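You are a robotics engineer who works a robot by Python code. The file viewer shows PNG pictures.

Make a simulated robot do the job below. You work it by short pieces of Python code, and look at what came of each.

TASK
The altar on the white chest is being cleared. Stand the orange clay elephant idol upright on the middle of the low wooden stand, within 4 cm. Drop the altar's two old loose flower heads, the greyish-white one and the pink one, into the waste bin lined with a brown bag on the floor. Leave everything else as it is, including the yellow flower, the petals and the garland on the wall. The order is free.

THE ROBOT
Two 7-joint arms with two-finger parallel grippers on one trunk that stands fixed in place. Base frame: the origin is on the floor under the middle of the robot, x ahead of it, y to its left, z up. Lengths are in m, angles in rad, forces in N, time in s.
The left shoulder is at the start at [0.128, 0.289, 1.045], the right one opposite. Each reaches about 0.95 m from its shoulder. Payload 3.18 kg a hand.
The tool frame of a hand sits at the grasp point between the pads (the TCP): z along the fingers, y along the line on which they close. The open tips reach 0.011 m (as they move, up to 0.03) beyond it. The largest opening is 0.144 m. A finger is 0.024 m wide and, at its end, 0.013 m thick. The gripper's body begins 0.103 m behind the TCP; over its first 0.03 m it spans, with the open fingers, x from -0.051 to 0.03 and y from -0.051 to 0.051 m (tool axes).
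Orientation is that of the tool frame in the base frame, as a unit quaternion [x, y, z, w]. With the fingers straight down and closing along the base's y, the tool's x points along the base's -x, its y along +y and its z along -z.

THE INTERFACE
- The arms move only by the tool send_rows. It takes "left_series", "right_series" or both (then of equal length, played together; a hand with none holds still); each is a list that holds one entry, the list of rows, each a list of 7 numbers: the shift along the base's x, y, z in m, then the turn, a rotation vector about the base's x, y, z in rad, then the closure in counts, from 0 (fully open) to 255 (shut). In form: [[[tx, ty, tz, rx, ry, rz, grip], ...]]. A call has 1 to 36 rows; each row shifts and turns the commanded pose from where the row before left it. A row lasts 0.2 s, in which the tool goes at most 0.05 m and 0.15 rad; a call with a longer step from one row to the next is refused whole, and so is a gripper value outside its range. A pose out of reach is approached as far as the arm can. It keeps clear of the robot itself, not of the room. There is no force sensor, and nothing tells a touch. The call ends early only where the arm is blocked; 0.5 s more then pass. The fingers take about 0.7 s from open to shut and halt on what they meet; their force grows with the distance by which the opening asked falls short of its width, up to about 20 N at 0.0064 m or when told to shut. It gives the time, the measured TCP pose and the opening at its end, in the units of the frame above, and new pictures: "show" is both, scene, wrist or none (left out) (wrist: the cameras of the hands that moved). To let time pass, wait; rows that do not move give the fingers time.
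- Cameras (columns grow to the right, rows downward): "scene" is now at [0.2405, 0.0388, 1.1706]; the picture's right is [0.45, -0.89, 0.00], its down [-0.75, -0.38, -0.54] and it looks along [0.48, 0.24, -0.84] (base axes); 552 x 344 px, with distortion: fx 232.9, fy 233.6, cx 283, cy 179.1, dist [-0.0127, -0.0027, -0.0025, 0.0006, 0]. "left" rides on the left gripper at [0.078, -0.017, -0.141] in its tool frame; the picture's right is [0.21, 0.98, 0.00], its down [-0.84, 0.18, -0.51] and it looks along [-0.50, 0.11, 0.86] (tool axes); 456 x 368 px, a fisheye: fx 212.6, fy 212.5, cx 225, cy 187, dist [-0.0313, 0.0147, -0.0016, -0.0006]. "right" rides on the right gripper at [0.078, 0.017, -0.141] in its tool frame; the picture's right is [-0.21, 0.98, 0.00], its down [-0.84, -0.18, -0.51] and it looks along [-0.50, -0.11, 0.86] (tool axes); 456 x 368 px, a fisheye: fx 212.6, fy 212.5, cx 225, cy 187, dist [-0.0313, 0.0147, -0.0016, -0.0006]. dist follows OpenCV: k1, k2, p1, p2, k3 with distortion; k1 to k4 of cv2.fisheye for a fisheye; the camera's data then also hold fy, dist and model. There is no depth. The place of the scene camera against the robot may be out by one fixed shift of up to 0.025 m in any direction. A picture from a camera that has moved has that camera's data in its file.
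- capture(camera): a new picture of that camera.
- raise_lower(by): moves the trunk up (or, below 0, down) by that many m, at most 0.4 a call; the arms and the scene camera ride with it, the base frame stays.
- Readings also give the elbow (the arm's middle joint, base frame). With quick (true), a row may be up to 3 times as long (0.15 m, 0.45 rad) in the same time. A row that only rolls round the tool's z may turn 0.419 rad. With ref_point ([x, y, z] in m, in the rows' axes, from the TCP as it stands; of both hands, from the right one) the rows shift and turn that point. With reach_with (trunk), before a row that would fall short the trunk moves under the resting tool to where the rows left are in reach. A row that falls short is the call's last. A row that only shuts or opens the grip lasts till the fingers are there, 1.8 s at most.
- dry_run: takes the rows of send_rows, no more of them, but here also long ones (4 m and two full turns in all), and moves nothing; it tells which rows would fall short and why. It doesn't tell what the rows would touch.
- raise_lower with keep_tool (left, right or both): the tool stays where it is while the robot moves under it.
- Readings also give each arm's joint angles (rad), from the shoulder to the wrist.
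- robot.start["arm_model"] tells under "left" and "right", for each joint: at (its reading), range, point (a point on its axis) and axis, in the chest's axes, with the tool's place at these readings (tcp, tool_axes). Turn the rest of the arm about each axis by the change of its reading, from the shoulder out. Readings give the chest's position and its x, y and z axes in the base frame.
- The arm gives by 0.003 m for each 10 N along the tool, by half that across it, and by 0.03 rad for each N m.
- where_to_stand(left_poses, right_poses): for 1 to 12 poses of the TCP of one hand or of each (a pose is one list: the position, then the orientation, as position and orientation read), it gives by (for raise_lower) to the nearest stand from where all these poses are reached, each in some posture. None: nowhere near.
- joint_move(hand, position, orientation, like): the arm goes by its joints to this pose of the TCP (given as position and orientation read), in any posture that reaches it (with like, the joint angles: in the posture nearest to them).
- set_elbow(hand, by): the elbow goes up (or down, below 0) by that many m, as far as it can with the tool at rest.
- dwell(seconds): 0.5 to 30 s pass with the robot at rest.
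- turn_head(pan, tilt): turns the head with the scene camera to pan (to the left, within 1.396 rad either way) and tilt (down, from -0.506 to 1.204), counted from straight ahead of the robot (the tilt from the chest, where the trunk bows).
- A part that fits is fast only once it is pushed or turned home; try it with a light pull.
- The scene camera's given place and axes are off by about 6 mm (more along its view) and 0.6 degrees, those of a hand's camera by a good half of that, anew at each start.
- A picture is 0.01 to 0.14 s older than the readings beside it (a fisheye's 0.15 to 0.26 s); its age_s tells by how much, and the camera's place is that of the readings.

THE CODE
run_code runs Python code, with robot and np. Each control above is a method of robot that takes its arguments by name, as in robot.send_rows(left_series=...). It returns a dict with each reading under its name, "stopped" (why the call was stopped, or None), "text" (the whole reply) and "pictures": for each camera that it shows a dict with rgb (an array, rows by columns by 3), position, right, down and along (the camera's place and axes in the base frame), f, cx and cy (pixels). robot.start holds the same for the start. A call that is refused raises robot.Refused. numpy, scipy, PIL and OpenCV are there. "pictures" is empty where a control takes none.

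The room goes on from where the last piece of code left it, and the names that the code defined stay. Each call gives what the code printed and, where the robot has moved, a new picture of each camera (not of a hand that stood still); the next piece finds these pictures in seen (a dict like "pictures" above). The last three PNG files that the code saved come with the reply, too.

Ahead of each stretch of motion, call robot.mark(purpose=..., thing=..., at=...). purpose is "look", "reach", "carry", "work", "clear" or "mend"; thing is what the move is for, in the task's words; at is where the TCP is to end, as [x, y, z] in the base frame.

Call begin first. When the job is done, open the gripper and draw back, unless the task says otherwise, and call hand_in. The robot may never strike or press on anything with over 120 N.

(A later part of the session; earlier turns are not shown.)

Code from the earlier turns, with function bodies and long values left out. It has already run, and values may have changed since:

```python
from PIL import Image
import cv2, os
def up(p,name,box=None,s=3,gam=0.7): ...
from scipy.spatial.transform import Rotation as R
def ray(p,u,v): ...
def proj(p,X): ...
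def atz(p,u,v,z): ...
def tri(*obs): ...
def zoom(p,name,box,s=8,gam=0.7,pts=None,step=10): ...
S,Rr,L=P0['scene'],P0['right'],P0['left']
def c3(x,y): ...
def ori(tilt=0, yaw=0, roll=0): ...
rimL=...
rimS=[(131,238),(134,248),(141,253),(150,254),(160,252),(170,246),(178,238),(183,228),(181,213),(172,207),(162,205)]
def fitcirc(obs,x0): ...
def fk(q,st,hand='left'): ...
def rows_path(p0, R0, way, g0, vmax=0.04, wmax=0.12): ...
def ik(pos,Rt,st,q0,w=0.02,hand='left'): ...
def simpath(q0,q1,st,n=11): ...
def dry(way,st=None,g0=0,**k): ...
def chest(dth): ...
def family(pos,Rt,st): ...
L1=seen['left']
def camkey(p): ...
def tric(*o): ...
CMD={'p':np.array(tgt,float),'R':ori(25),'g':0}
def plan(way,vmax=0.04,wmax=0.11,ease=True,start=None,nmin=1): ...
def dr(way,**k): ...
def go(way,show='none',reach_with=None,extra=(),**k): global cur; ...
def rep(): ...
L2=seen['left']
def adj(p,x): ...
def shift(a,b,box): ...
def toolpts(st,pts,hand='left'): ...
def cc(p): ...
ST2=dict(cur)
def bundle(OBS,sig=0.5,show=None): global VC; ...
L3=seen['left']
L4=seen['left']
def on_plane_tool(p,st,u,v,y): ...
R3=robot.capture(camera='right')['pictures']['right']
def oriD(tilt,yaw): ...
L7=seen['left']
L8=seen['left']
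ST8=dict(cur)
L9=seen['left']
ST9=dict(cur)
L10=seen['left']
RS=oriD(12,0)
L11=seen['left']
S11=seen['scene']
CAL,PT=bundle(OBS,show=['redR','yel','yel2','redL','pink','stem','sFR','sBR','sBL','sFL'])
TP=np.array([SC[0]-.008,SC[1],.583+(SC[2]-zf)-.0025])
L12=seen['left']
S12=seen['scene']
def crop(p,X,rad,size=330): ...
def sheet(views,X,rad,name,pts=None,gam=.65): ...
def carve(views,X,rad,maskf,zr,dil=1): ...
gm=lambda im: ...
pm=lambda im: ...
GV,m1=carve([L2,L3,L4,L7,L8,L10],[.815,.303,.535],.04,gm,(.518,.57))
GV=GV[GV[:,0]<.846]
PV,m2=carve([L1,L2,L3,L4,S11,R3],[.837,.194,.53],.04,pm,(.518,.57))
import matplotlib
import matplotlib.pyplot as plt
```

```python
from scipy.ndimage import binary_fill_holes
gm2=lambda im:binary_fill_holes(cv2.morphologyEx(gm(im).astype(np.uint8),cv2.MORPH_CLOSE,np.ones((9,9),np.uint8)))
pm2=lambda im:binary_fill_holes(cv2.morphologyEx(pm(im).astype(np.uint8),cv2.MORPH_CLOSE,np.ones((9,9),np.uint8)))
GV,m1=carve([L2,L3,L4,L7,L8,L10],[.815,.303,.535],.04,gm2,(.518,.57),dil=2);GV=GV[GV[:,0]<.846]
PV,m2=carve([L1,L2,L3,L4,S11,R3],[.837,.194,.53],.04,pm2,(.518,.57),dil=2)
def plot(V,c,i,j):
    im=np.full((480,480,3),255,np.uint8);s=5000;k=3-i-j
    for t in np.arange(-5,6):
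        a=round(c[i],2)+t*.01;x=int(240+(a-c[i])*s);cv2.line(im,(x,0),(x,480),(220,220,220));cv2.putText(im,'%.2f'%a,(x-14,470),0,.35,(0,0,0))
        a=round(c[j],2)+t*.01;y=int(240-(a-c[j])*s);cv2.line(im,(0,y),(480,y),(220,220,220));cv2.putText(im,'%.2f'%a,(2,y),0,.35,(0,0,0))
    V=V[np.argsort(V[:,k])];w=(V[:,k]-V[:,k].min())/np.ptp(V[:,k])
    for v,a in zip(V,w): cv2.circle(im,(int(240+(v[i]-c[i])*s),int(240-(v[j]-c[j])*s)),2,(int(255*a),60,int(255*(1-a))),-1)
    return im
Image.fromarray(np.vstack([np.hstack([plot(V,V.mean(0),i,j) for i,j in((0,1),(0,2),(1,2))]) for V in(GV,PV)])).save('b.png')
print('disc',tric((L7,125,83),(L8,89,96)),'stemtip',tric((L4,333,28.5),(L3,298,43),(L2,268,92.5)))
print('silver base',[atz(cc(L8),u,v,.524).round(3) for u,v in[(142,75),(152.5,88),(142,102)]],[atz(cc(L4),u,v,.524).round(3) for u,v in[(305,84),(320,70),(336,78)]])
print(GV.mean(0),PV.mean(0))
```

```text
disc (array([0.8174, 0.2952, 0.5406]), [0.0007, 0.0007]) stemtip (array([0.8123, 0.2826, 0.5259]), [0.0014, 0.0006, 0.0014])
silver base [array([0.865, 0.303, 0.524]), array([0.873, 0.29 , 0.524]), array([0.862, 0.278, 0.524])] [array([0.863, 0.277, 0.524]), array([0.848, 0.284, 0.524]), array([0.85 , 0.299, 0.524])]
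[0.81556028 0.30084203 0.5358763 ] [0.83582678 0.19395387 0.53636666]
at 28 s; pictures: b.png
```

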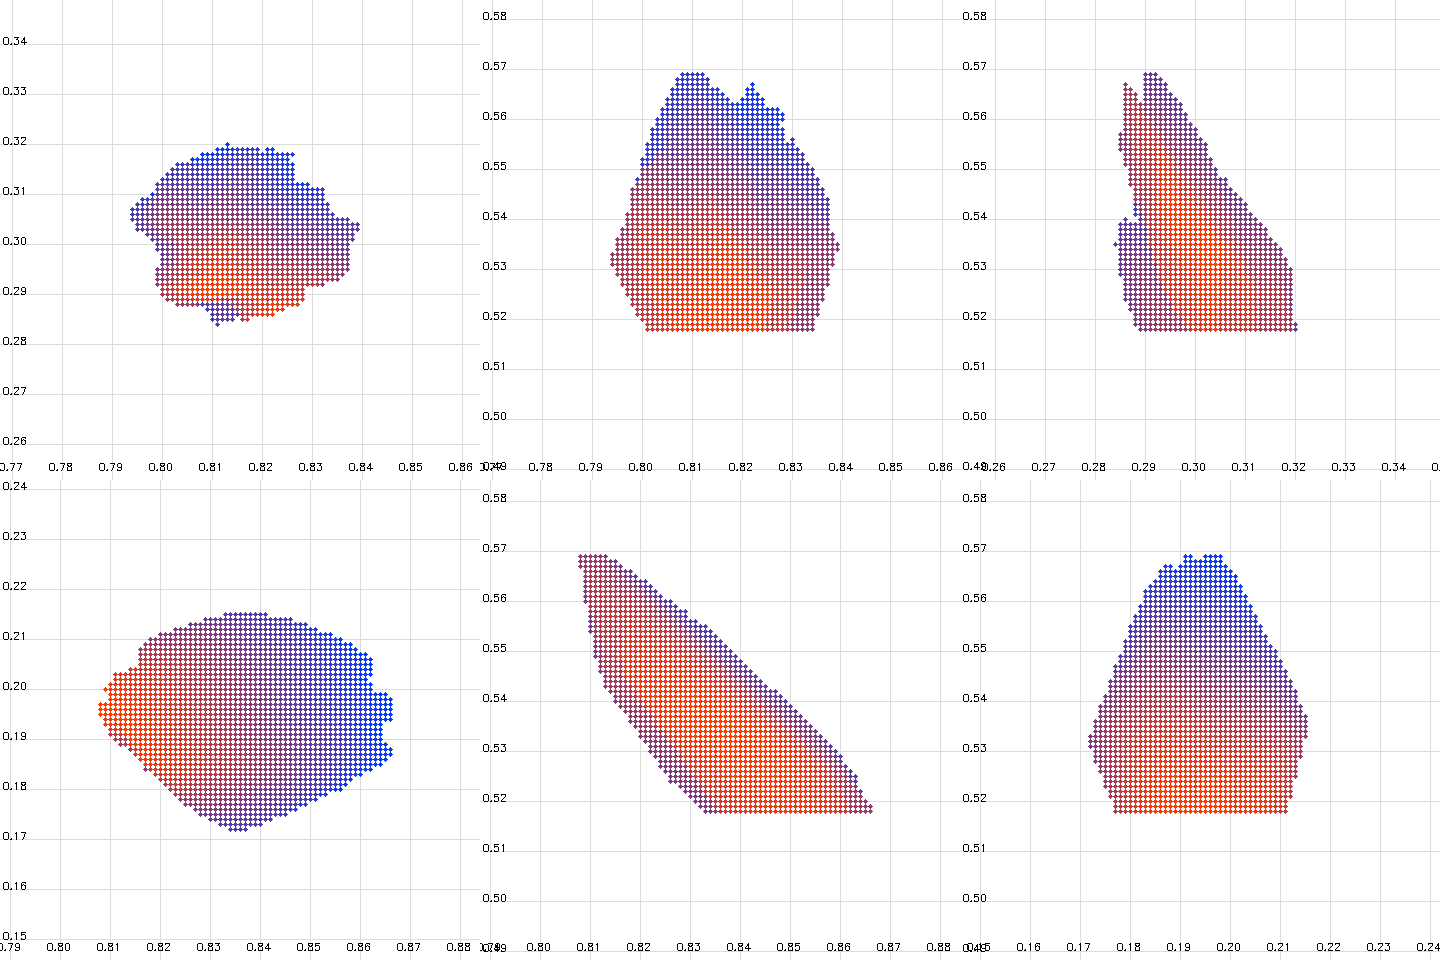

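```python
def tipz(p,st,u,v):
    o,d=ray(cc(p),u,v);Q=R.from_quat(st['left_orientation']).inv();o=Q.apply(o-st['left_position']);d=Q.apply(d)
    return (o+d*(.012-o[0])/d[0]).round(4)
print(tipz(L2,ST2,138,143.5),tipz(L2,ST2,305.7,176.7),tipz(L8,ST8,166,142.3),tipz(L8,ST8,281,165.5),tipz(L9,ST9,191.7,143.3))
print('bin',fitcirc([(cc(L),rimL),(cc(S),rimS)],[.31,.62,.3,.1]))
zt=RS.as_matrix()[:,2];P_=np.array([TP[0],TP[1],.604])
RF=ori(6,-22);GF=np.array([.8155,.3005,.5525])
preF=GF-.06*RF.as_matrix()[:,2]
way=[(P_-.05*zt,RS,100),(P_-.10*zt,RS,100),([.735,.44,.705],ori(12,-6,60),110),([.795,.325,.665],ori(8,-18,15),125),(preF,RF,125)]
st=dict(p=P_,R=RS,g=100)
rows=[[0,0,float(P_[2]-TP[2]),0,0,0,100]]+plan(way+[(GF,RF,125)],start=st,wmax=.125)
print(len(rows),robot.dry_run(left_series=[rows])['text'])
```

```text
[ 0.012  -0.0723  0.0132] [0.012  0.0743 0.0132] [ 0.012  -0.0528  0.0228] [0.012  0.0496 0.0227] [ 0.012  -0.0312  0.032 ]
bin (array([0.317 , 0.6072, 0.3097, 0.0955]), np.float64(0.0039))
18 every row is in reach
at 28 s; pictures: scene
```

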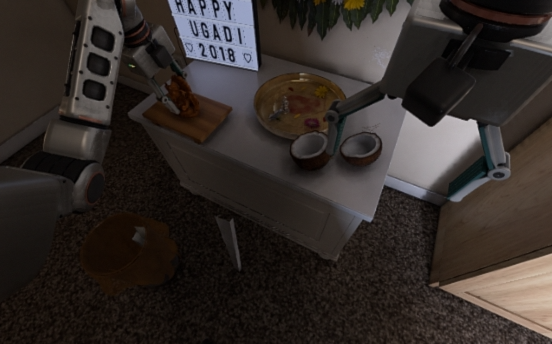

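```python
robot.mark(purpose='clear',thing='orange clay elephant idol',at=[float(x) for x in P_-.1*zt])
cur=robot.send_rows(left_series=[[[0,0,float(P_[2]-TP[2]),0,0,0,160],[0,0,0,0,0,0,125],[0,0,0,0,0,0,100]]],show='wrist')
CMD.update(p=P_.copy(),R=RS,g=100);rep()
L13=cur['pictures']['left'];zoom(L13,'a.png',(130,60,330,260),5,gam=.55)
if cur['left_grip_width']>.083:
    go(way[:2],vmax=.03)
    robot.mark(purpose='reach',thing='greyish-white flower head',at=[float(x) for x in GF])
    go(way[2:],wmax=.125)
```

```text
stopped: None
time_s: 28.8
left_position: [0.7003, 0.5378, 0.6053]
left_orientation: [0.702, 0.705, 0.072, 0.073]
left_grip_width: 0.088
left_joint angles: [1.286, 0.52, 0.199, 1.63, 2.468, 2.693, 0.271]
left_elbow: [0.3703, 0.4744, 0.6706]
right_position: [0.5714, -0.0038, 0.7729]
left joints allow a turn about the tool's z of: [3.491, -2.967]
trunk travel left (down, up): [-0.027, 0.342]
chest position: [0.1783, 0.0004, 0.9463]
err [ 0.0007 -0.0007  0.0013] [-0.002  0.004  0.004]
stopped: None
time_s: 30.3
left_position: [0.6791, 0.5386, 0.7024]
left_orientation: [0.702, 0.705, 0.072, 0.073]
left_grip_width: 0.088
left_joint angles: [1.386, 0.827, -0.005, 1.731, 2.714, 2.88, 0.398]
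left_elbow: [0.3567, 0.5573, 0.744]
right_position: [0.5714, -0.0038, 0.7727]
left joints allow a turn about the tool's z of: [3.491, -2.443]
trunk travel left (down, up): [-0.027, 0.342]
chest position: [0.1782, 0.0004, 0.9464]
err [0.0003 0.0001 0.0006] [-0.002  0.004  0.004]
stopped: None
time_s: 32.9
left_position: [0.8098, 0.3026, 0.6101]
left_orientation: [0.19, 0.981, -0.008, 0.05]
left_grip_width: 0.0744
left_joint angles: [1.628, 0.162, -0.164, 1.29, 2.304, 2.679, 1.768]
left_elbow: [0.4821, 0.3405, 0.7171]
right_position: [0.5714, -0.0038, 0.7729]
left joints allow a turn about the tool's z of: [5.061, -1.571]
trunk travel left (down, up): [-0.027, 0.342]
chest position: [0.178, 0.0004, 0.9468]
err [ 0.0001 -0.0002 -0.0021] [0.004 0.002 0.002]
at 33 s; pictures: scene, left, a.png
```

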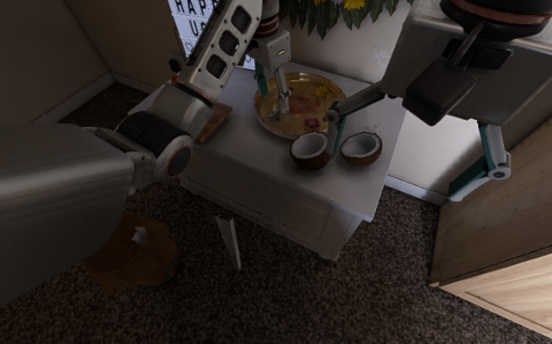

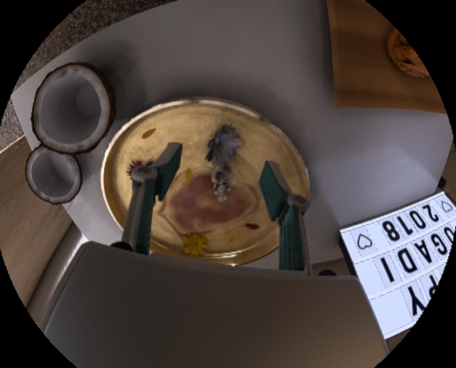

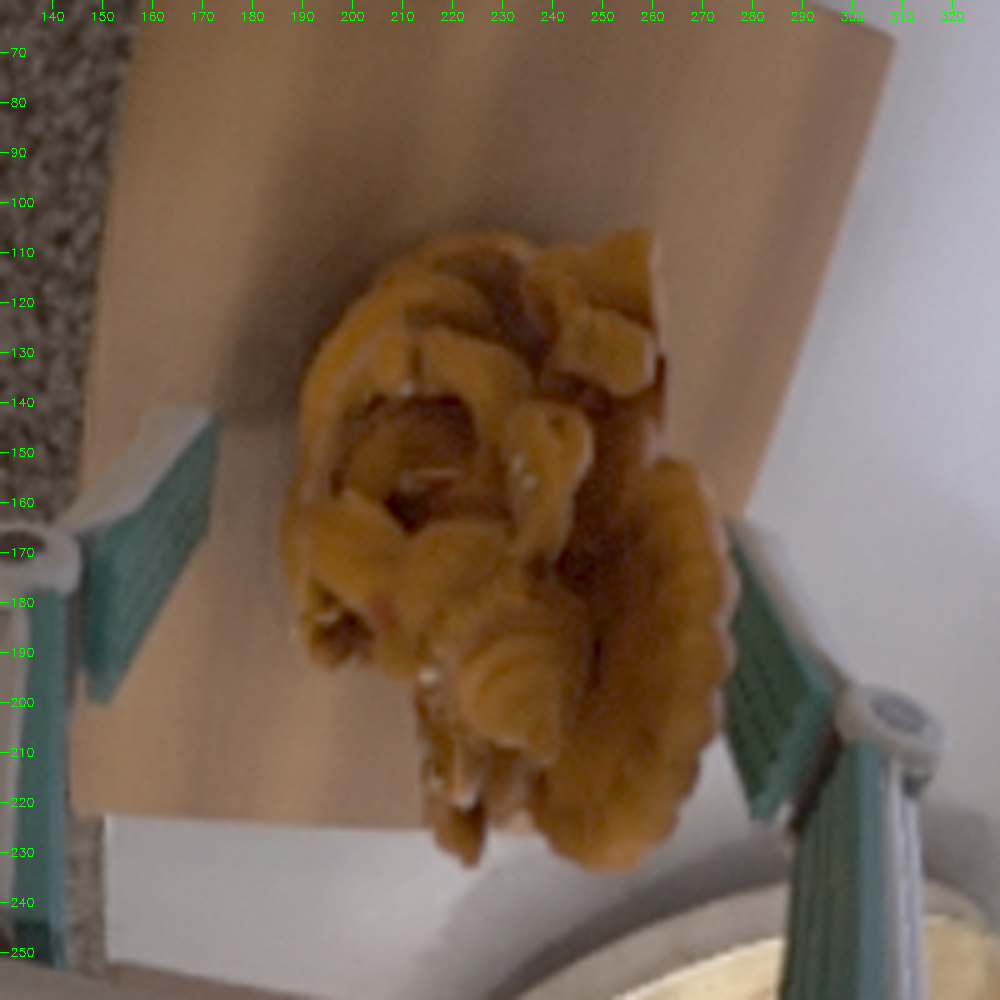

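```python
L14=seen['left'];S14=seen['scene'];ST14=dict(cur)
def tipsat(p,Rt,w,z=.029): return Rt.apply([[x,y*(w/2+t),z] for y in(-1,1) for x in(-.012,.012) for t in(0,.013)])+p
zoom(cc(L14),'a.png',(170,100,280,215),9,pts=np.r_[tipsat(GF,RF,.0744),[PT['yel'],PT['stem'],[.8174,.2952,.5406]]])
print(tipz(L14,ST14,182.5,143.5),tipz(L14,ST14,265.5,160.5))
```

```text
[ 0.012  -0.0381  0.0288] [0.012  0.0372 0.0286]
at 33 s; pictures: a.png
```

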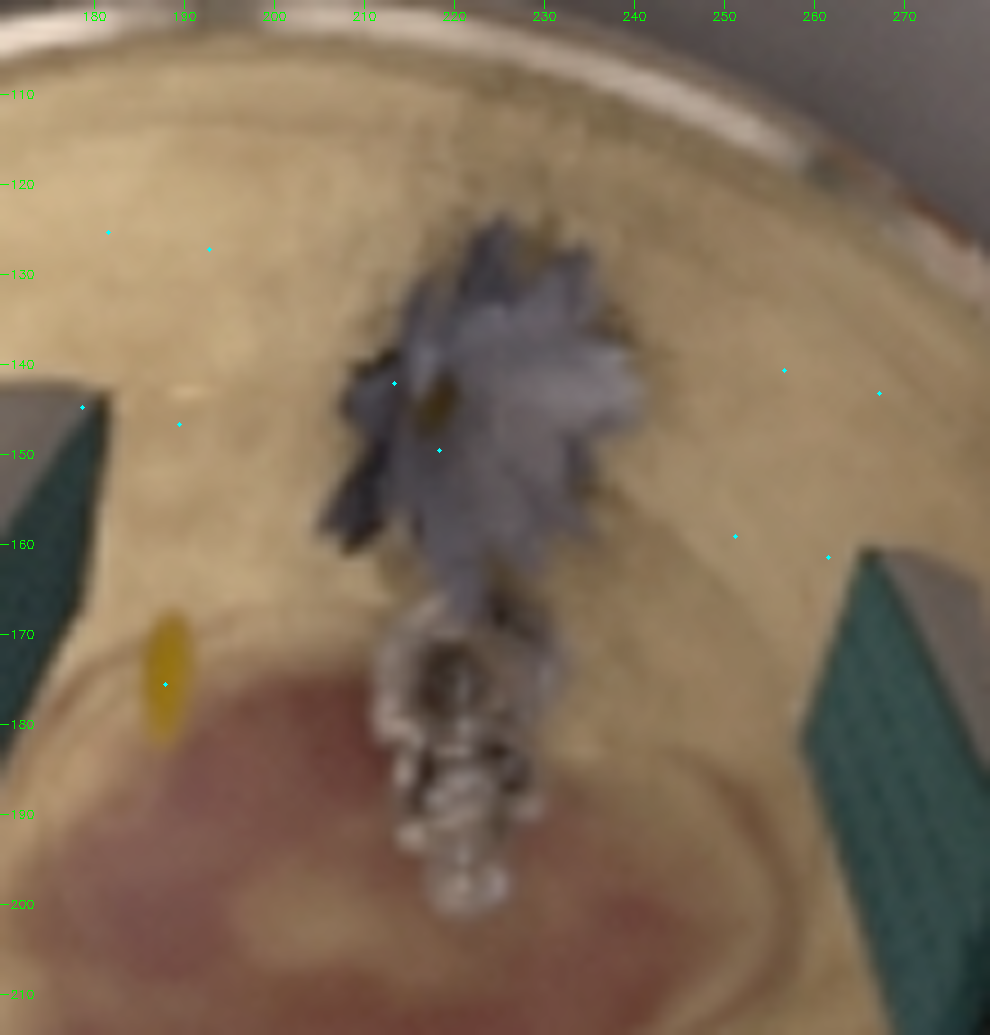

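```python
print(tric((L7,125,83),(L8,89,96),(L14,218,144.5)))
GF=np.array([.8152,.3012,.554])
go([(GF,RF,145)],vmax=.018,show='wrist')
L15=cur['pictures']['left'];ST15=dict(cur)
zoom(L15,'a.png',(160,100,290,230),8)
```

```text
(array([0.8148, 0.2948, 0.5333]), [0.001, 0.001, 0.0002])
stopped: None
time_s: 34.4
left_position: [0.8152, 0.302, 0.5556]
left_orientation: [0.191, 0.98, -0.013, 0.05]
left_grip_width: 0.0624
left_joint angles: [1.573, 0.066, -0.03, 1.204, 2.33, 2.428, 1.85]
left_elbow: [0.4723, 0.3114, 0.6957]
right_position: [0.5714, -0.0037, 0.7728]
left joints allow a turn about the tool's z of: [5.236, -1.396]
trunk travel left (down, up): [-0.027, 0.342]
chest position: [0.1783, 0.0004, 0.9463]
err [0.     0.0008 0.0016] [-0.005  0.004 -0.001]
at 34 s; pictures: scene, left, a.png
```

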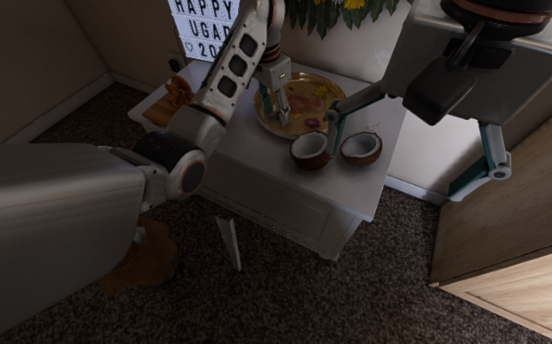

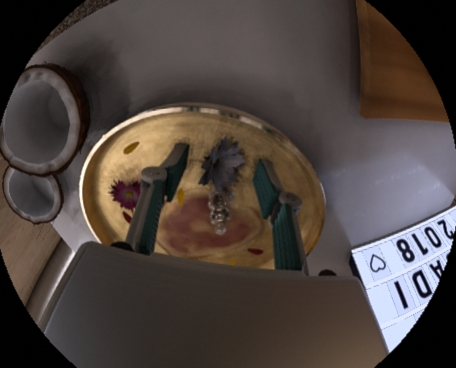

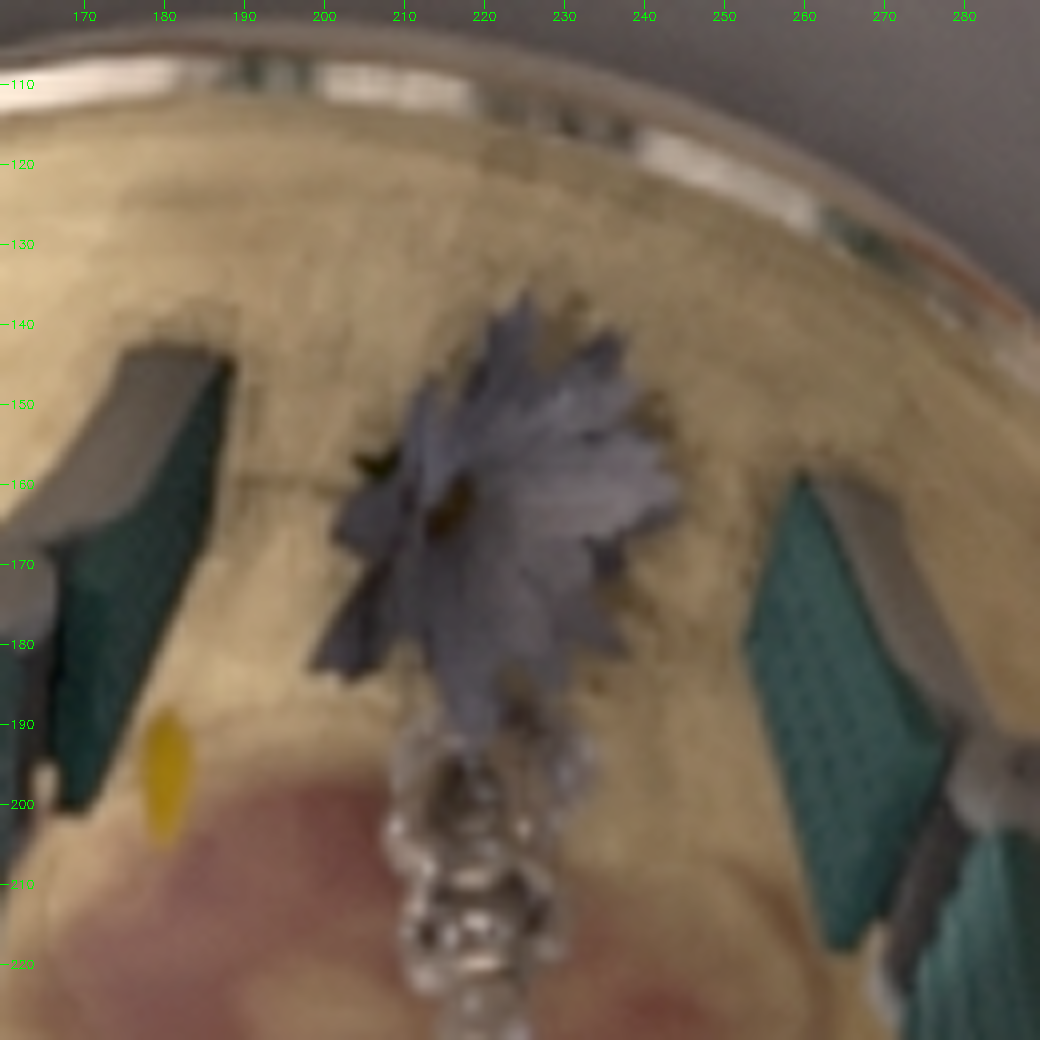

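```python
cur=robot.send_rows(left_series=[[[0,0,-.001,0,0,0,165],[0,0,0,0,0,0,182],[0,0,0,0,0,0,197],[0,0,0,0,0,0,212],[0,0,0,0,0,0,228]]],show='wrist')
CMD['p']=CMD['p']+[0,0,-.001];CMD['g']=228;rep()
L16=cur['pictures']['left'];zoom(L16,'a.png',(160,100,290,230),8)
```

```text
stopped: None
time_s: 35.9
left_position: [0.8151, 0.3021, 0.5553]
left_orientation: [0.19, 0.98, -0.01, 0.05]
left_grip_width: 0.0387
left_joint angles: [1.571, 0.063, -0.03, 1.206, 2.327, 2.424, 1.852]
left_elbow: [0.4717, 0.3119, 0.6933]
right_position: [0.5713, -0.0038, 0.7727]
left joints allow a turn about the tool's z of: [5.236, -1.396]
trunk travel left (down, up): [-0.027, 0.342]
chest position: [0.1781, 0.0003, 0.9464]
err [-0.0001  0.0009  0.0023] [0.    0.003 0.001]
at 36 s; pictures: scene, left, a.png
```

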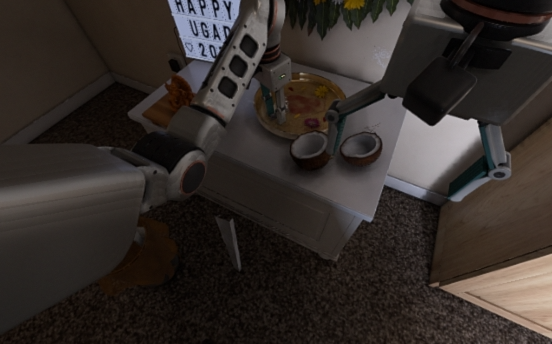

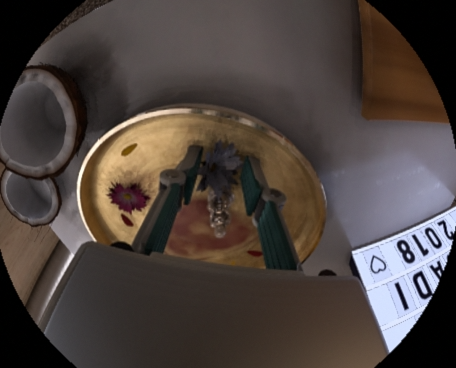

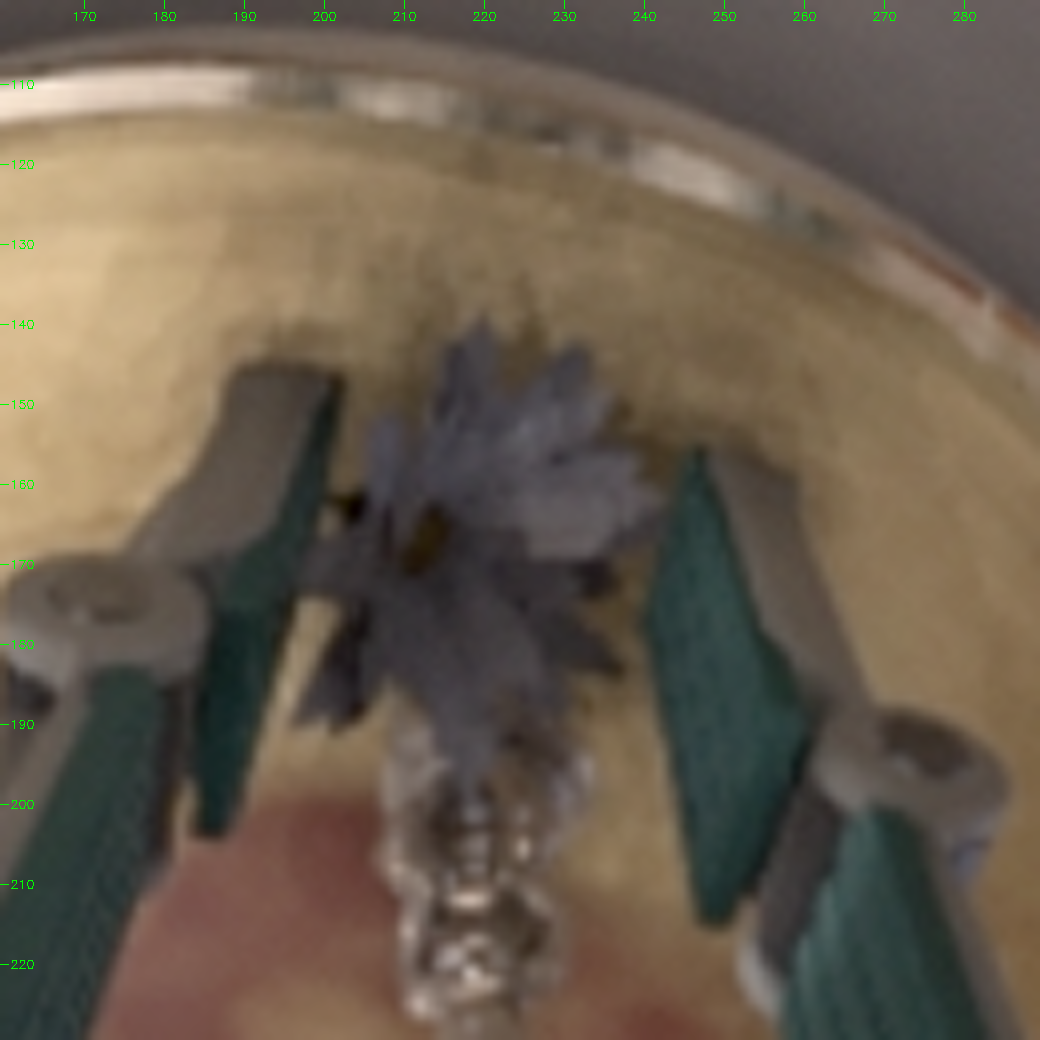

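```python
BIN=np.array([.312,.612,.385])
def carry(RB,R0,p0):
    mid=lambda a:R.from_rotvec((RB*R0.inv()).as_rotvec()*a)*R0
    return [([.72,.33,.635],mid(.2),255),([.55,.44,.61],mid(.55),255),([.38,.57,.50],mid(.9),255),(BIN,RB,255)]
lift=[(CMD['p']+[-.008,.001,.05],RF,255)]
for nm,RB in dict(v=ori(0,-22),f15=ori(15,-22),f25=ori(25,0),o15=ori(15,40,62),o25=ori(25,50,72),o20=ori(20,20,20)).items():
    print(nm,dr(lift+carry(RB,RF,None),vmax=.043))
    family(BIN,RB,cur) if nm in('f25','o15','o20') else None
```

```text
v (18, 'every row is in reach')
f15 (18, "left hand would fall short: row 18 (row 18: the arm would meet the robot's body; short by 0.011 m and 0.0 rad; another posture of the arm reaches the last pose; with reach_with the robot looks for a place from which the rows are in reach)")
f25 (18, "left hand would fall short: row 14, 15, 16, 17, 18 (row 14: the arm would meet the robot's body; short by 0.01 m and 0.0 rad; another posture of the arm reaches the last pose; with reach_with the robot looks for a place from which the rows are in reach)")
    [ 0.18  1.72 -1.    1.91  1.87  0.62  5.7 ] [0.22 0.65 0.95] 
    [-0.2   1.79 -0.7   1.91  1.84  0.72  5.75] [0.25 0.65 0.94] 
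    [-0.55  0.84  0.5   1.91  4.09  0.46  2.89] [-0.03  0.57  0.85] 
    [-0.06  0.27  0.8   1.91  3.81  1.25  2.1 ] [-0.05  0.41  0.69] 
    [0.3  0.01 1.1  1.91 3.42 1.73 1.61] [0.03 0.32 0.6 ] 
    [ 0.64 -0.1   1.4   1.91  3.    2.08  1.14] [0.14 0.28 0.57] 
    [ 0.97 -0.11  1.7   1.91  2.56  2.31  0.66] [0.26 0.28 0.57] OK
o15 (18, "left hand would fall short: row 16, 17, 18 (row 16: the arm would meet the robot's body; short by 0.004 m and 0.0 rad; another posture of the arm reaches the last pose; with reach_with the robot looks for a place from which the rows are in reach)")
    [ 0.37  1.72 -1.    2.04  2.92  0.59  4.31] [0.22 0.65 0.95] 
    [ 0.01  1.78 -0.7   2.04  2.8   0.61  4.49] [0.25 0.65 0.96] 
    [-0.31  0.7   0.5   2.04  3.5   1.11  2.51] [-0.03  0.53  0.78] 
    [0.14 0.15 0.8  2.04 3.17 1.63 1.67] [-0.01  0.37  0.64] 
    [ 0.49 -0.1   1.1   2.04  2.85  1.89  1.12] [0.1  0.28 0.58] OK
    [ 0.82 -0.21  1.4   2.04  2.58  2.    0.7 ] [0.21 0.24 0.57] OK
    [ 1.16 -0.22  1.7   2.04  2.37  2.    0.35] [0.32 0.24 0.59] OK
o25 (18, "left hand would fall short: row 15, 16, 17, 18 (row 15: the arm would meet the robot's body; short by 0.019 m and 0.0 rad; another posture of the arm reaches the last pose; with reach_with the robot looks for a place from which the rows are in reach)")
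o20 (18, "left hand would fall short: row 15, 16, 17, 18 (row 15: the arm would meet the robot's body; short by 0.008 m and 0.0 rad; another posture of the arm reaches the last pose; with reach_with the robot looks for a place from which the rows are in reach)")
    [ 0.27  1.73 -1.    2.01  2.42  0.6   5.17] [0.22 0.65 0.95] 
    [-0.1   1.79 -0.7   2.01  2.32  0.67  5.31] [0.25 0.65 0.95] 
    [-0.44  0.75  0.5   2.01  3.66  0.78  3.02] [-0.04  0.55  0.82] 
    [0.03 0.19 0.8  2.01 3.46 1.4  2.13] [-0.04  0.38  0.66] 
    [ 0.38 -0.07  1.1   2.01  3.14  1.77  1.59] [0.06 0.29 0.59] 
    [ 0.72 -0.18  1.4   2.01  2.81  2.    1.13] [0.17 0.25 0.57] OK
    [ 1.06 -0.19  1.7   2.01  2.51  2.12  0.72] [0.28 0.25 0.58] OK
at 36 s; pictures: scene
```

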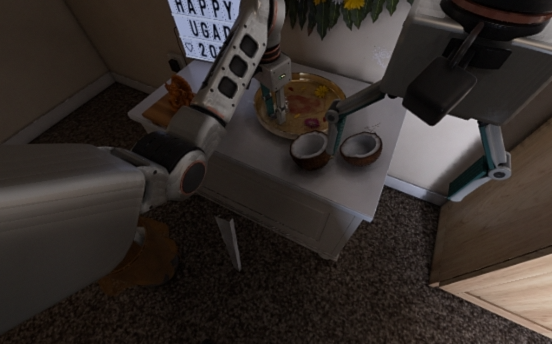

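```python
RB=ori(-5,-22)
print(dr(lift+carry(RB,RF,None),vmax=.043))
robot.mark(purpose='carry',thing='greyish-white flower head',at=[float(x) for x in BIN])
CMD['g']=255
go(lift,vmax=.02,show='wrist')
L17=cur['pictures']['left'];zoom(L17,'a.png',(160,100,290,230),8)
```

```text
(18, 'left hand would fall short: row 7, 8 (row 7: joint 5, 6 at its end (1 is at the shoulder); short by 0.035 m and 0.017 rad; another posture of the arm reaches the last pose; with reach_with the robot looks for a place from which the rows are in reach)')
stopped: None
time_s: 37.1
left_position: [0.8063, 0.301, 0.6042]
left_orientation: [0.19, 0.98, -0.01, 0.05]
left_grip_width: 0.0387
left_joint angles: [1.611, 0.154, -0.152, 1.297, 2.307, 2.66, 1.777]
left_elbow: [0.4772, 0.3383, 0.7126]
right_position: [0.5703, -0.0038, 0.7722]
left joints allow a turn about the tool's z of: [5.061, -1.571]
trunk travel left (down, up): [-0.027, 0.342]
chest position: [0.1783, 0.0005, 0.9464]
err [-0.0009 -0.0012  0.0012] [0.    0.003 0.001]
at 37 s; pictures: scene, left, a.png
```

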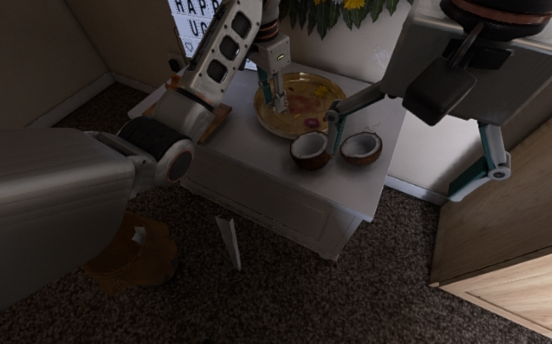

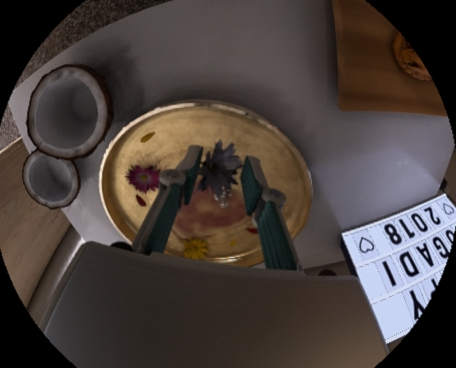

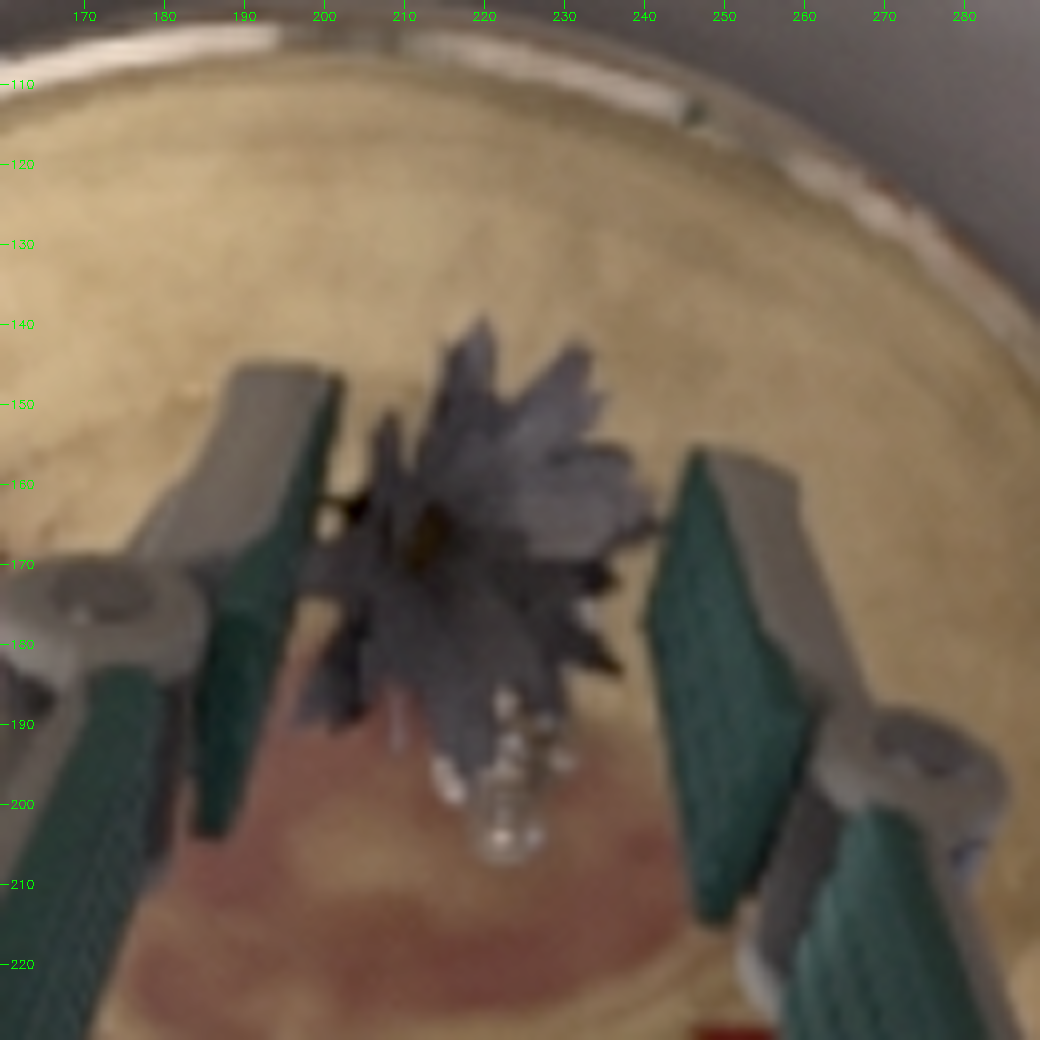

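```python
RB=ori(0,-22)
def carry2(g=255): return [([.72,.33,.615],ori(14,-22),g),([.56,.44,.575],ori(16,-22),g),([.39,.565,.475],ori(6,-22),g),(BIN,RB,g)]
d=dr(carry2(),vmax=.04);print(d)
if 'every row' in d[1]:
    go(carry2(),vmax=.04)
```

```text
(17, 'every row is in reach')
stopped: None
time_s: 41.1
left_position: [0.3094, 0.6127, 0.3875]
left_orientation: [0.191, 0.982, 0.001, -0.001]
left_grip_width: 0.0387
left_joint angles: [0.522, 0.075, 1.009, 1.923, 2.56, 2.316, 0.988]
left_elbow: [0.1131, 0.3431, 0.5816]
right_position: [0.5715, -0.0034, 0.7724]
left joints allow a turn about the tool's z of: [4.189, -0.175]
trunk travel left (down, up): [-0.027, 0.342]
chest position: [0.1782, 0.0004, 0.9464]
err [-0.0026  0.0007  0.0025] [ 0.002  0.002 -0.   ]
at 41 s; pictures: scene, left
```

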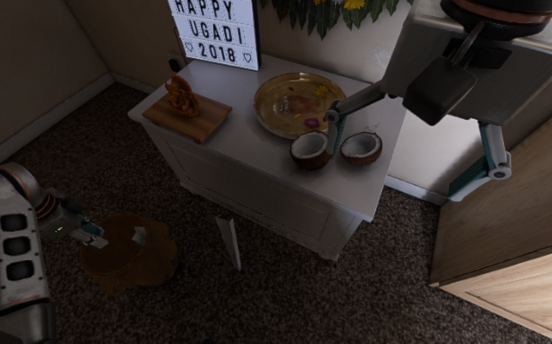

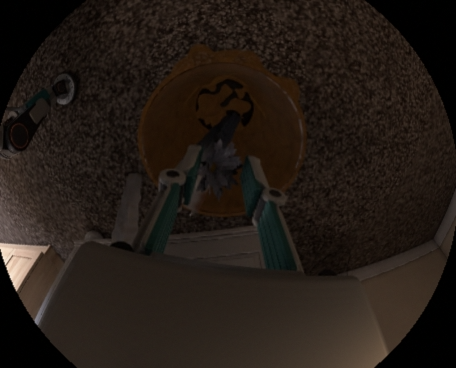

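```python
L18=seen['left'];S18=seen['scene'];ST18=dict(cur)
fl=toolpts(cur,[0,0,.022]);print(fl)
th=np.linspace(0,2*np.pi,24);ring=np.c_[.317+.0955*np.cos(th),.6072+.0955*np.sin(th),.31+0*th]
line=np.array([[fl[0],fl[1],z] for z in np.arange(.02,.36,.04)])
zoom(cc(L18),'a.png',(120,30,325,235),5,gam=.5,pts=np.r_[ring,line])
zoom(cc(S18),'b.png',(50,190,200,305),7,gam=.5,pts=np.r_[ring,line])
```

```text
[0.30936522 0.61275157 0.36550009]
at 41 s; pictures: a.png, b.png
```

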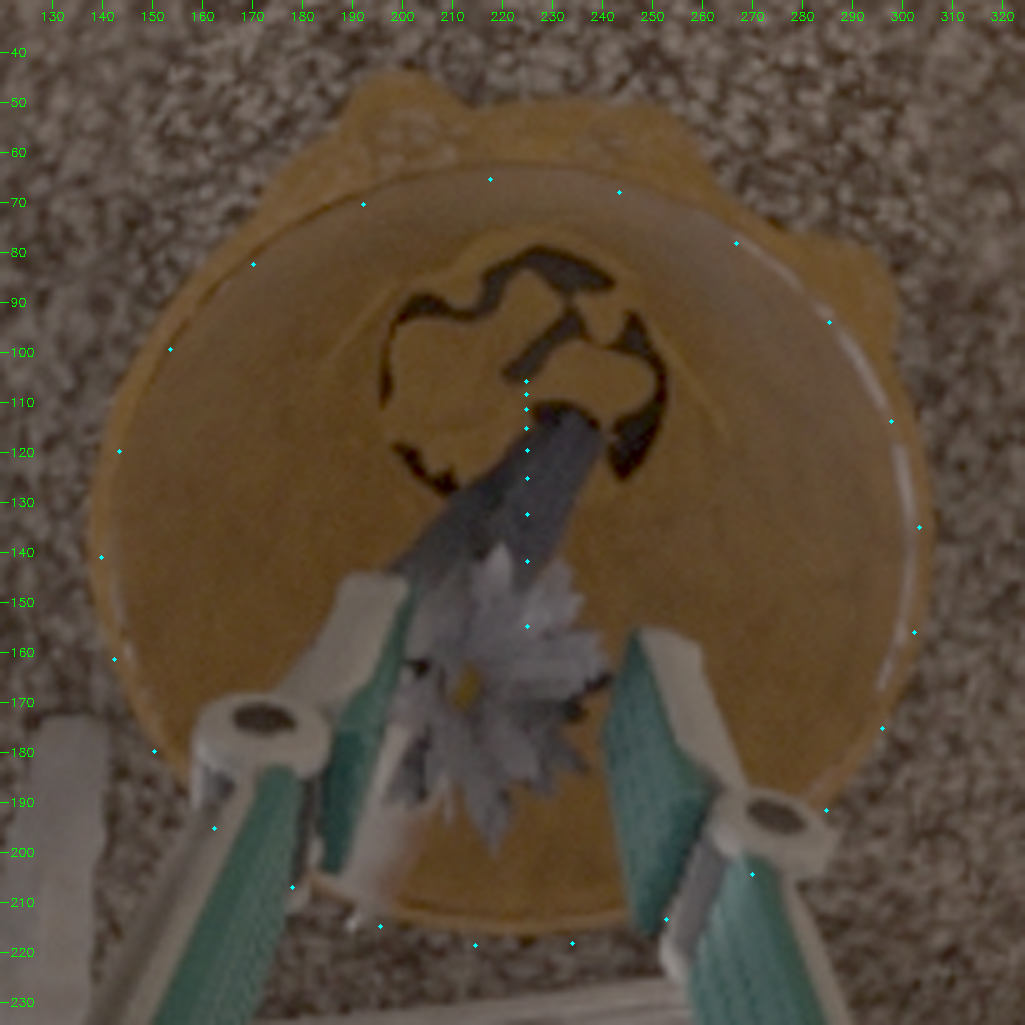

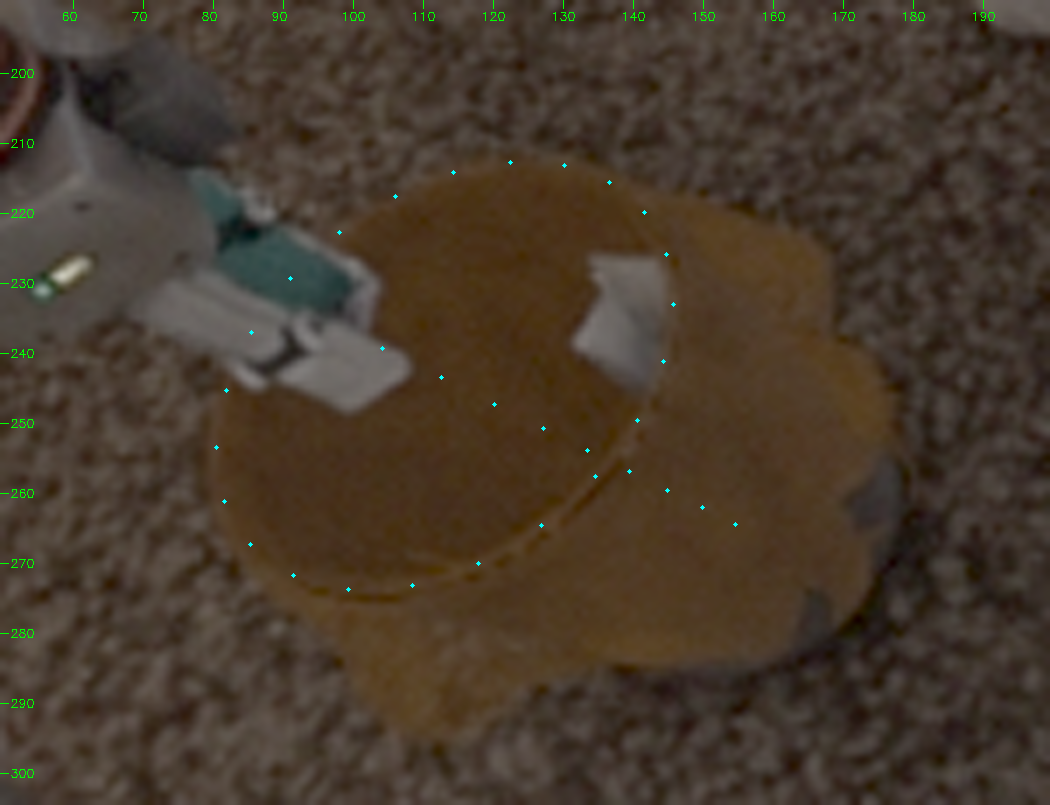

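```python
robot.mark(purpose='clear',thing='greyish-white flower head',at=[float(x) for x in BIN])
cur=robot.send_rows(left_series=[[[0,0,0,0,0,0,160],[0,0,0,0,0,0,120]]]);CMD['g']=120;rep()
RP=ori(6,0);GP=np.array([.837,.194,.5535]);preP=GP-.06*RP.as_matrix()[:,2]
back=[([.39,.565,.475],ori(6,-20),120),([.56,.43,.585],ori(16,-14),120),([.72,.28,.645],ori(14,-6),120),([.81,.205,.635],ori(8,-1),120),(preP,RP,120)]
print(dr(back+[(GP,RP,130)],vmax=.043))
```

```text
stopped: None
time_s: 42.0
left_position: [0.3094, 0.6127, 0.3873]
left_orientation: [0.191, 0.982, 0.001, -0.001]
left_grip_width: 0.0762
left_joint angles: [0.522, 0.075, 1.009, 1.923, 2.559, 2.316, 0.988]
left_elbow: [0.113, 0.3438, 0.5782]
right_position: [0.5716, -0.0033, 0.7721]
left joints allow a turn about the tool's z of: [4.189, -0.175]
trunk travel left (down, up): [-0.027, 0.342]
chest position: [0.1783, 0.0004, 0.9464]
err [-0.0026  0.0007  0.0023] [ 0.002  0.002 -0.   ]
(19, 'every row is in reach')
at 43 s; pictures: scene, left
```

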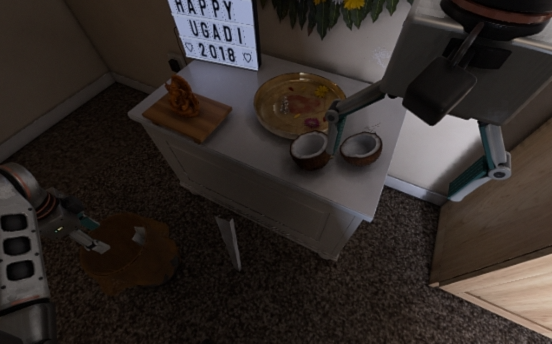

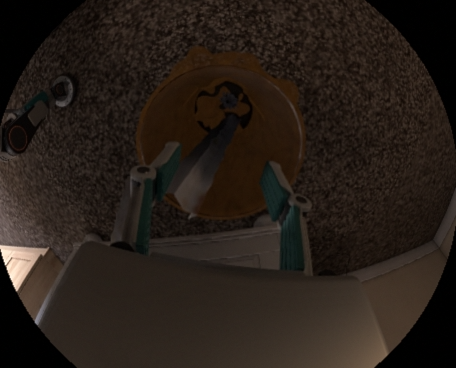

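```python
L19=robot.capture(camera='left')['pictures']['left']
zoom(L19,'a.png',(120,30,325,235),5,gam=.5)
```

```text
at 43 s; pictures: a.png
```

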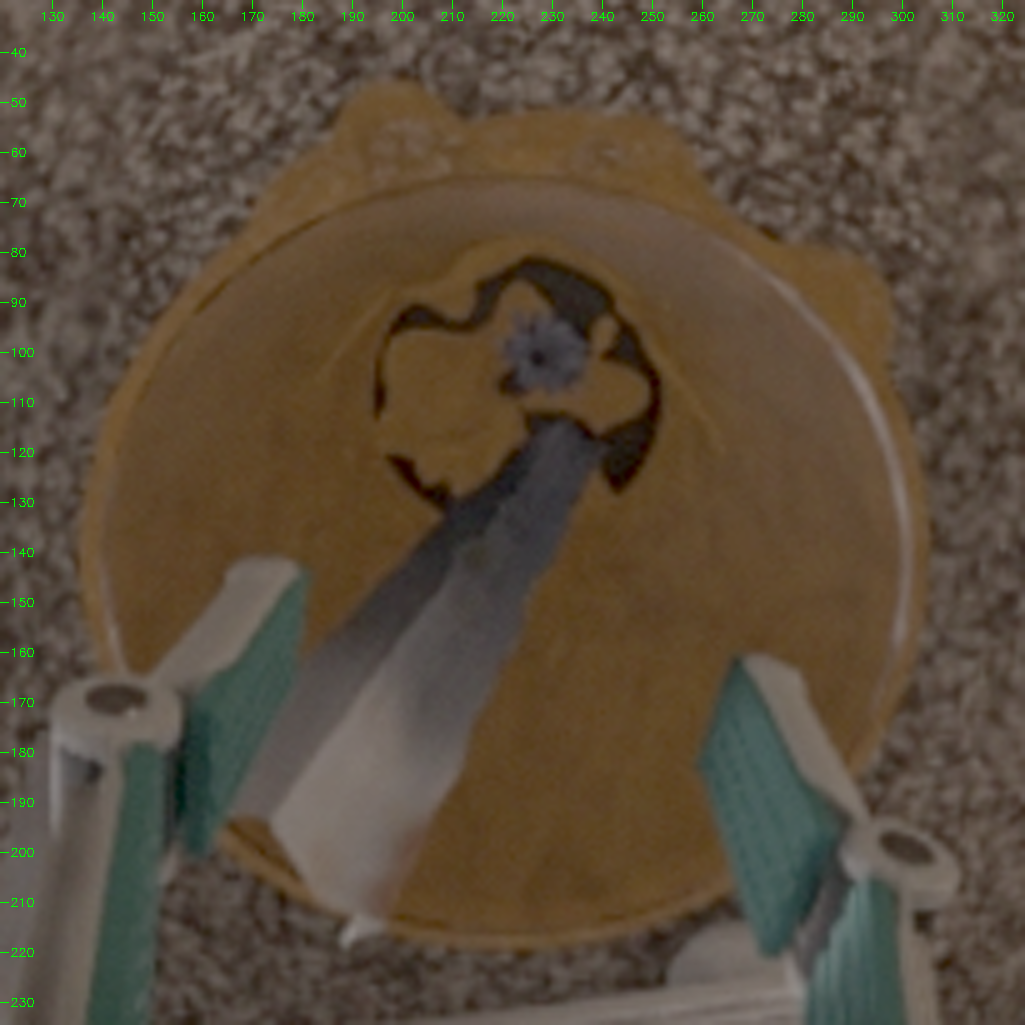

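```python
RP=ori(6,16);GP=np.array([.8368,.194,.552]);preP=GP-.055*RP.as_matrix()[:,2]
back=[([.39,.565,.475],ori(6,-19),120),([.56,.43,.585],ori(16,-8),120),([.72,.28,.645],ori(14,6),125),([.81,.205,.635],ori(8,14),130),(preP,RP,132)]
d=dr(back+[(GP,RP,138)],vmax=.043);print(d)
if 'every row' in d[1]:
    robot.mark(purpose='reach',thing='pink flower head',at=[float(x) for x in GP])
    go(back,vmax=.043)
```

```text
(20, 'every row is in reach')
stopped: None
time_s: 46.9
left_position: [0.8312, 0.1918, 0.6068]
left_orientation: [-0.138, 0.989, 0.007, 0.05]
left_grip_width: 0.0695
left_joint angles: [1.714, -0.04, -0.265, 1.115, 2.302, 2.505, 2.693]
left_elbow: [0.5023, 0.2673, 0.7369]
right_position: [0.5716, -0.0034, 0.7723]
left joints allow a turn about the tool's z of: [5.934, -0.524]
trunk travel left (down, up): [-0.027, 0.342]
chest position: [0.1784, 0.0004, 0.9463]
err [-0.0001 -0.0006  0.0001] [-0.001  0.004 -0.002]
at 47 s; pictures: scene, left
```

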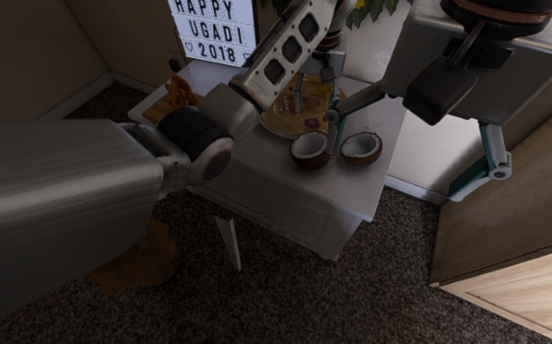

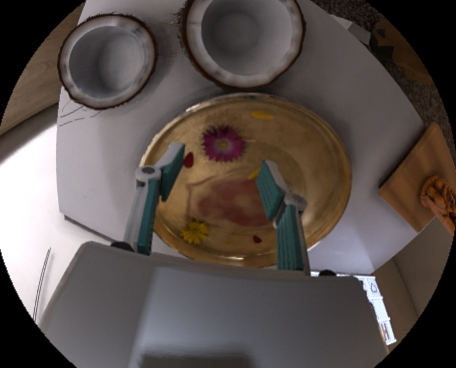

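```python
L20=seen['left'];ST20=dict(cur)
zoom(cc(L20),'a.png',(160,90,290,200),9,pts=np.r_[tipsat(GP,RP,.066),[PT['pink'],PT['redR'],PT['yel'],PT['yel2']]])
```

```text
at 47 s; pictures: a.png
```

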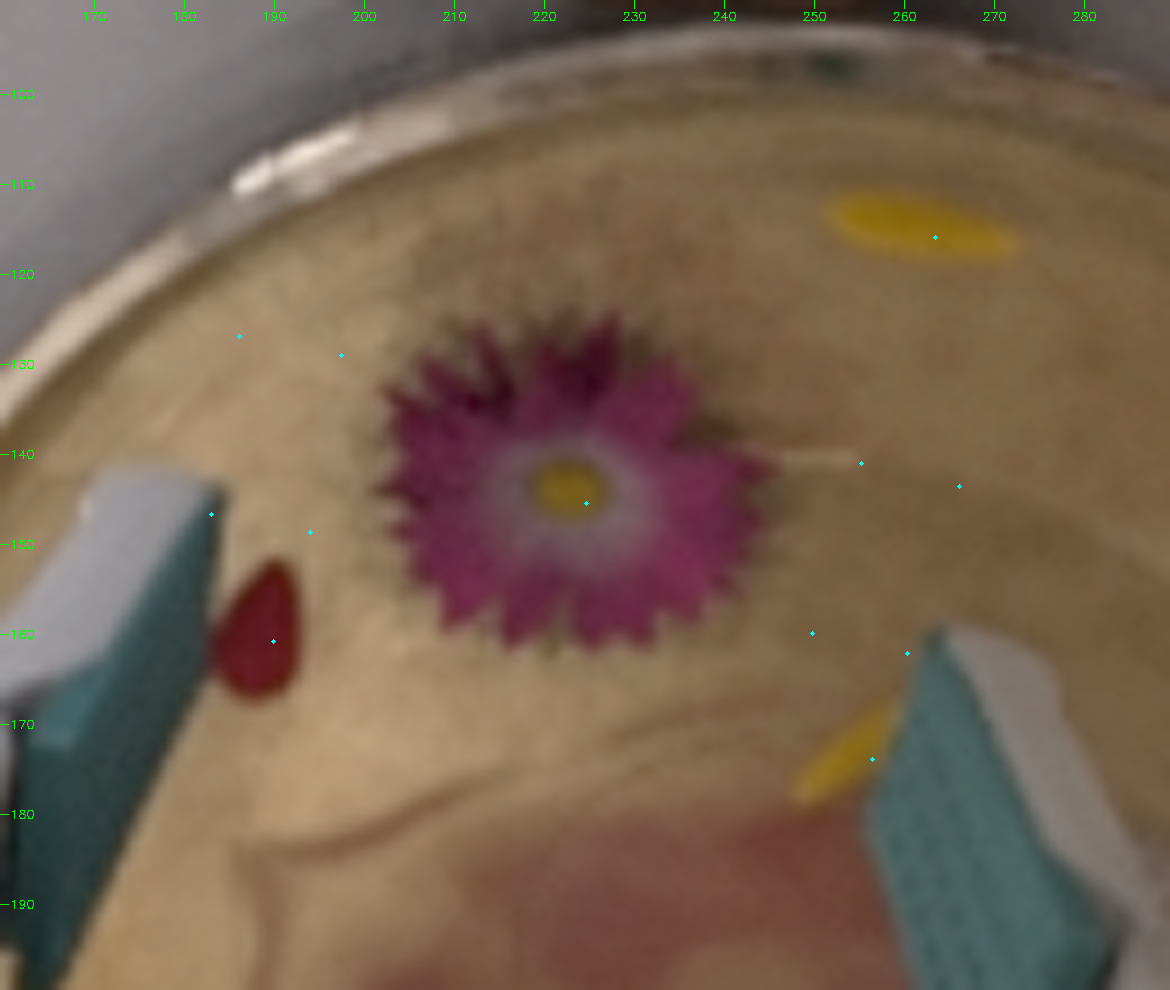

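```python
GP=np.array([.8358,.1935,.5525])
go([(GP,RP,138)],vmax=.017,show='wrist')
L21=cur['pictures']['left'];ST21=dict(cur)
zoom(L21,'a.png',(160,100,290,230),8)
```

```text
stopped: None
time_s: 48.5
left_position: [0.835, 0.191, 0.554]
left_orientation: [-0.139, 0.989, 0.007, 0.053]
left_grip_width: 0.0664
left_joint angles: [1.653, -0.129, -0.105, 1.035, 2.264, 2.278, 2.745]
left_elbow: [0.4853, 0.2409, 0.7223]
right_position: [0.5715, -0.0033, 0.7723]
left joints allow a turn about the tool's z of: [6.109, -0.349]
trunk travel left (down, up): [-0.027, 0.342]
chest position: [0.1782, 0.0004, 0.9463]
err [-0.0008 -0.0025  0.0015] [-0.    -0.002 -0.   ]
at 49 s; pictures: scene, left, a.png
```

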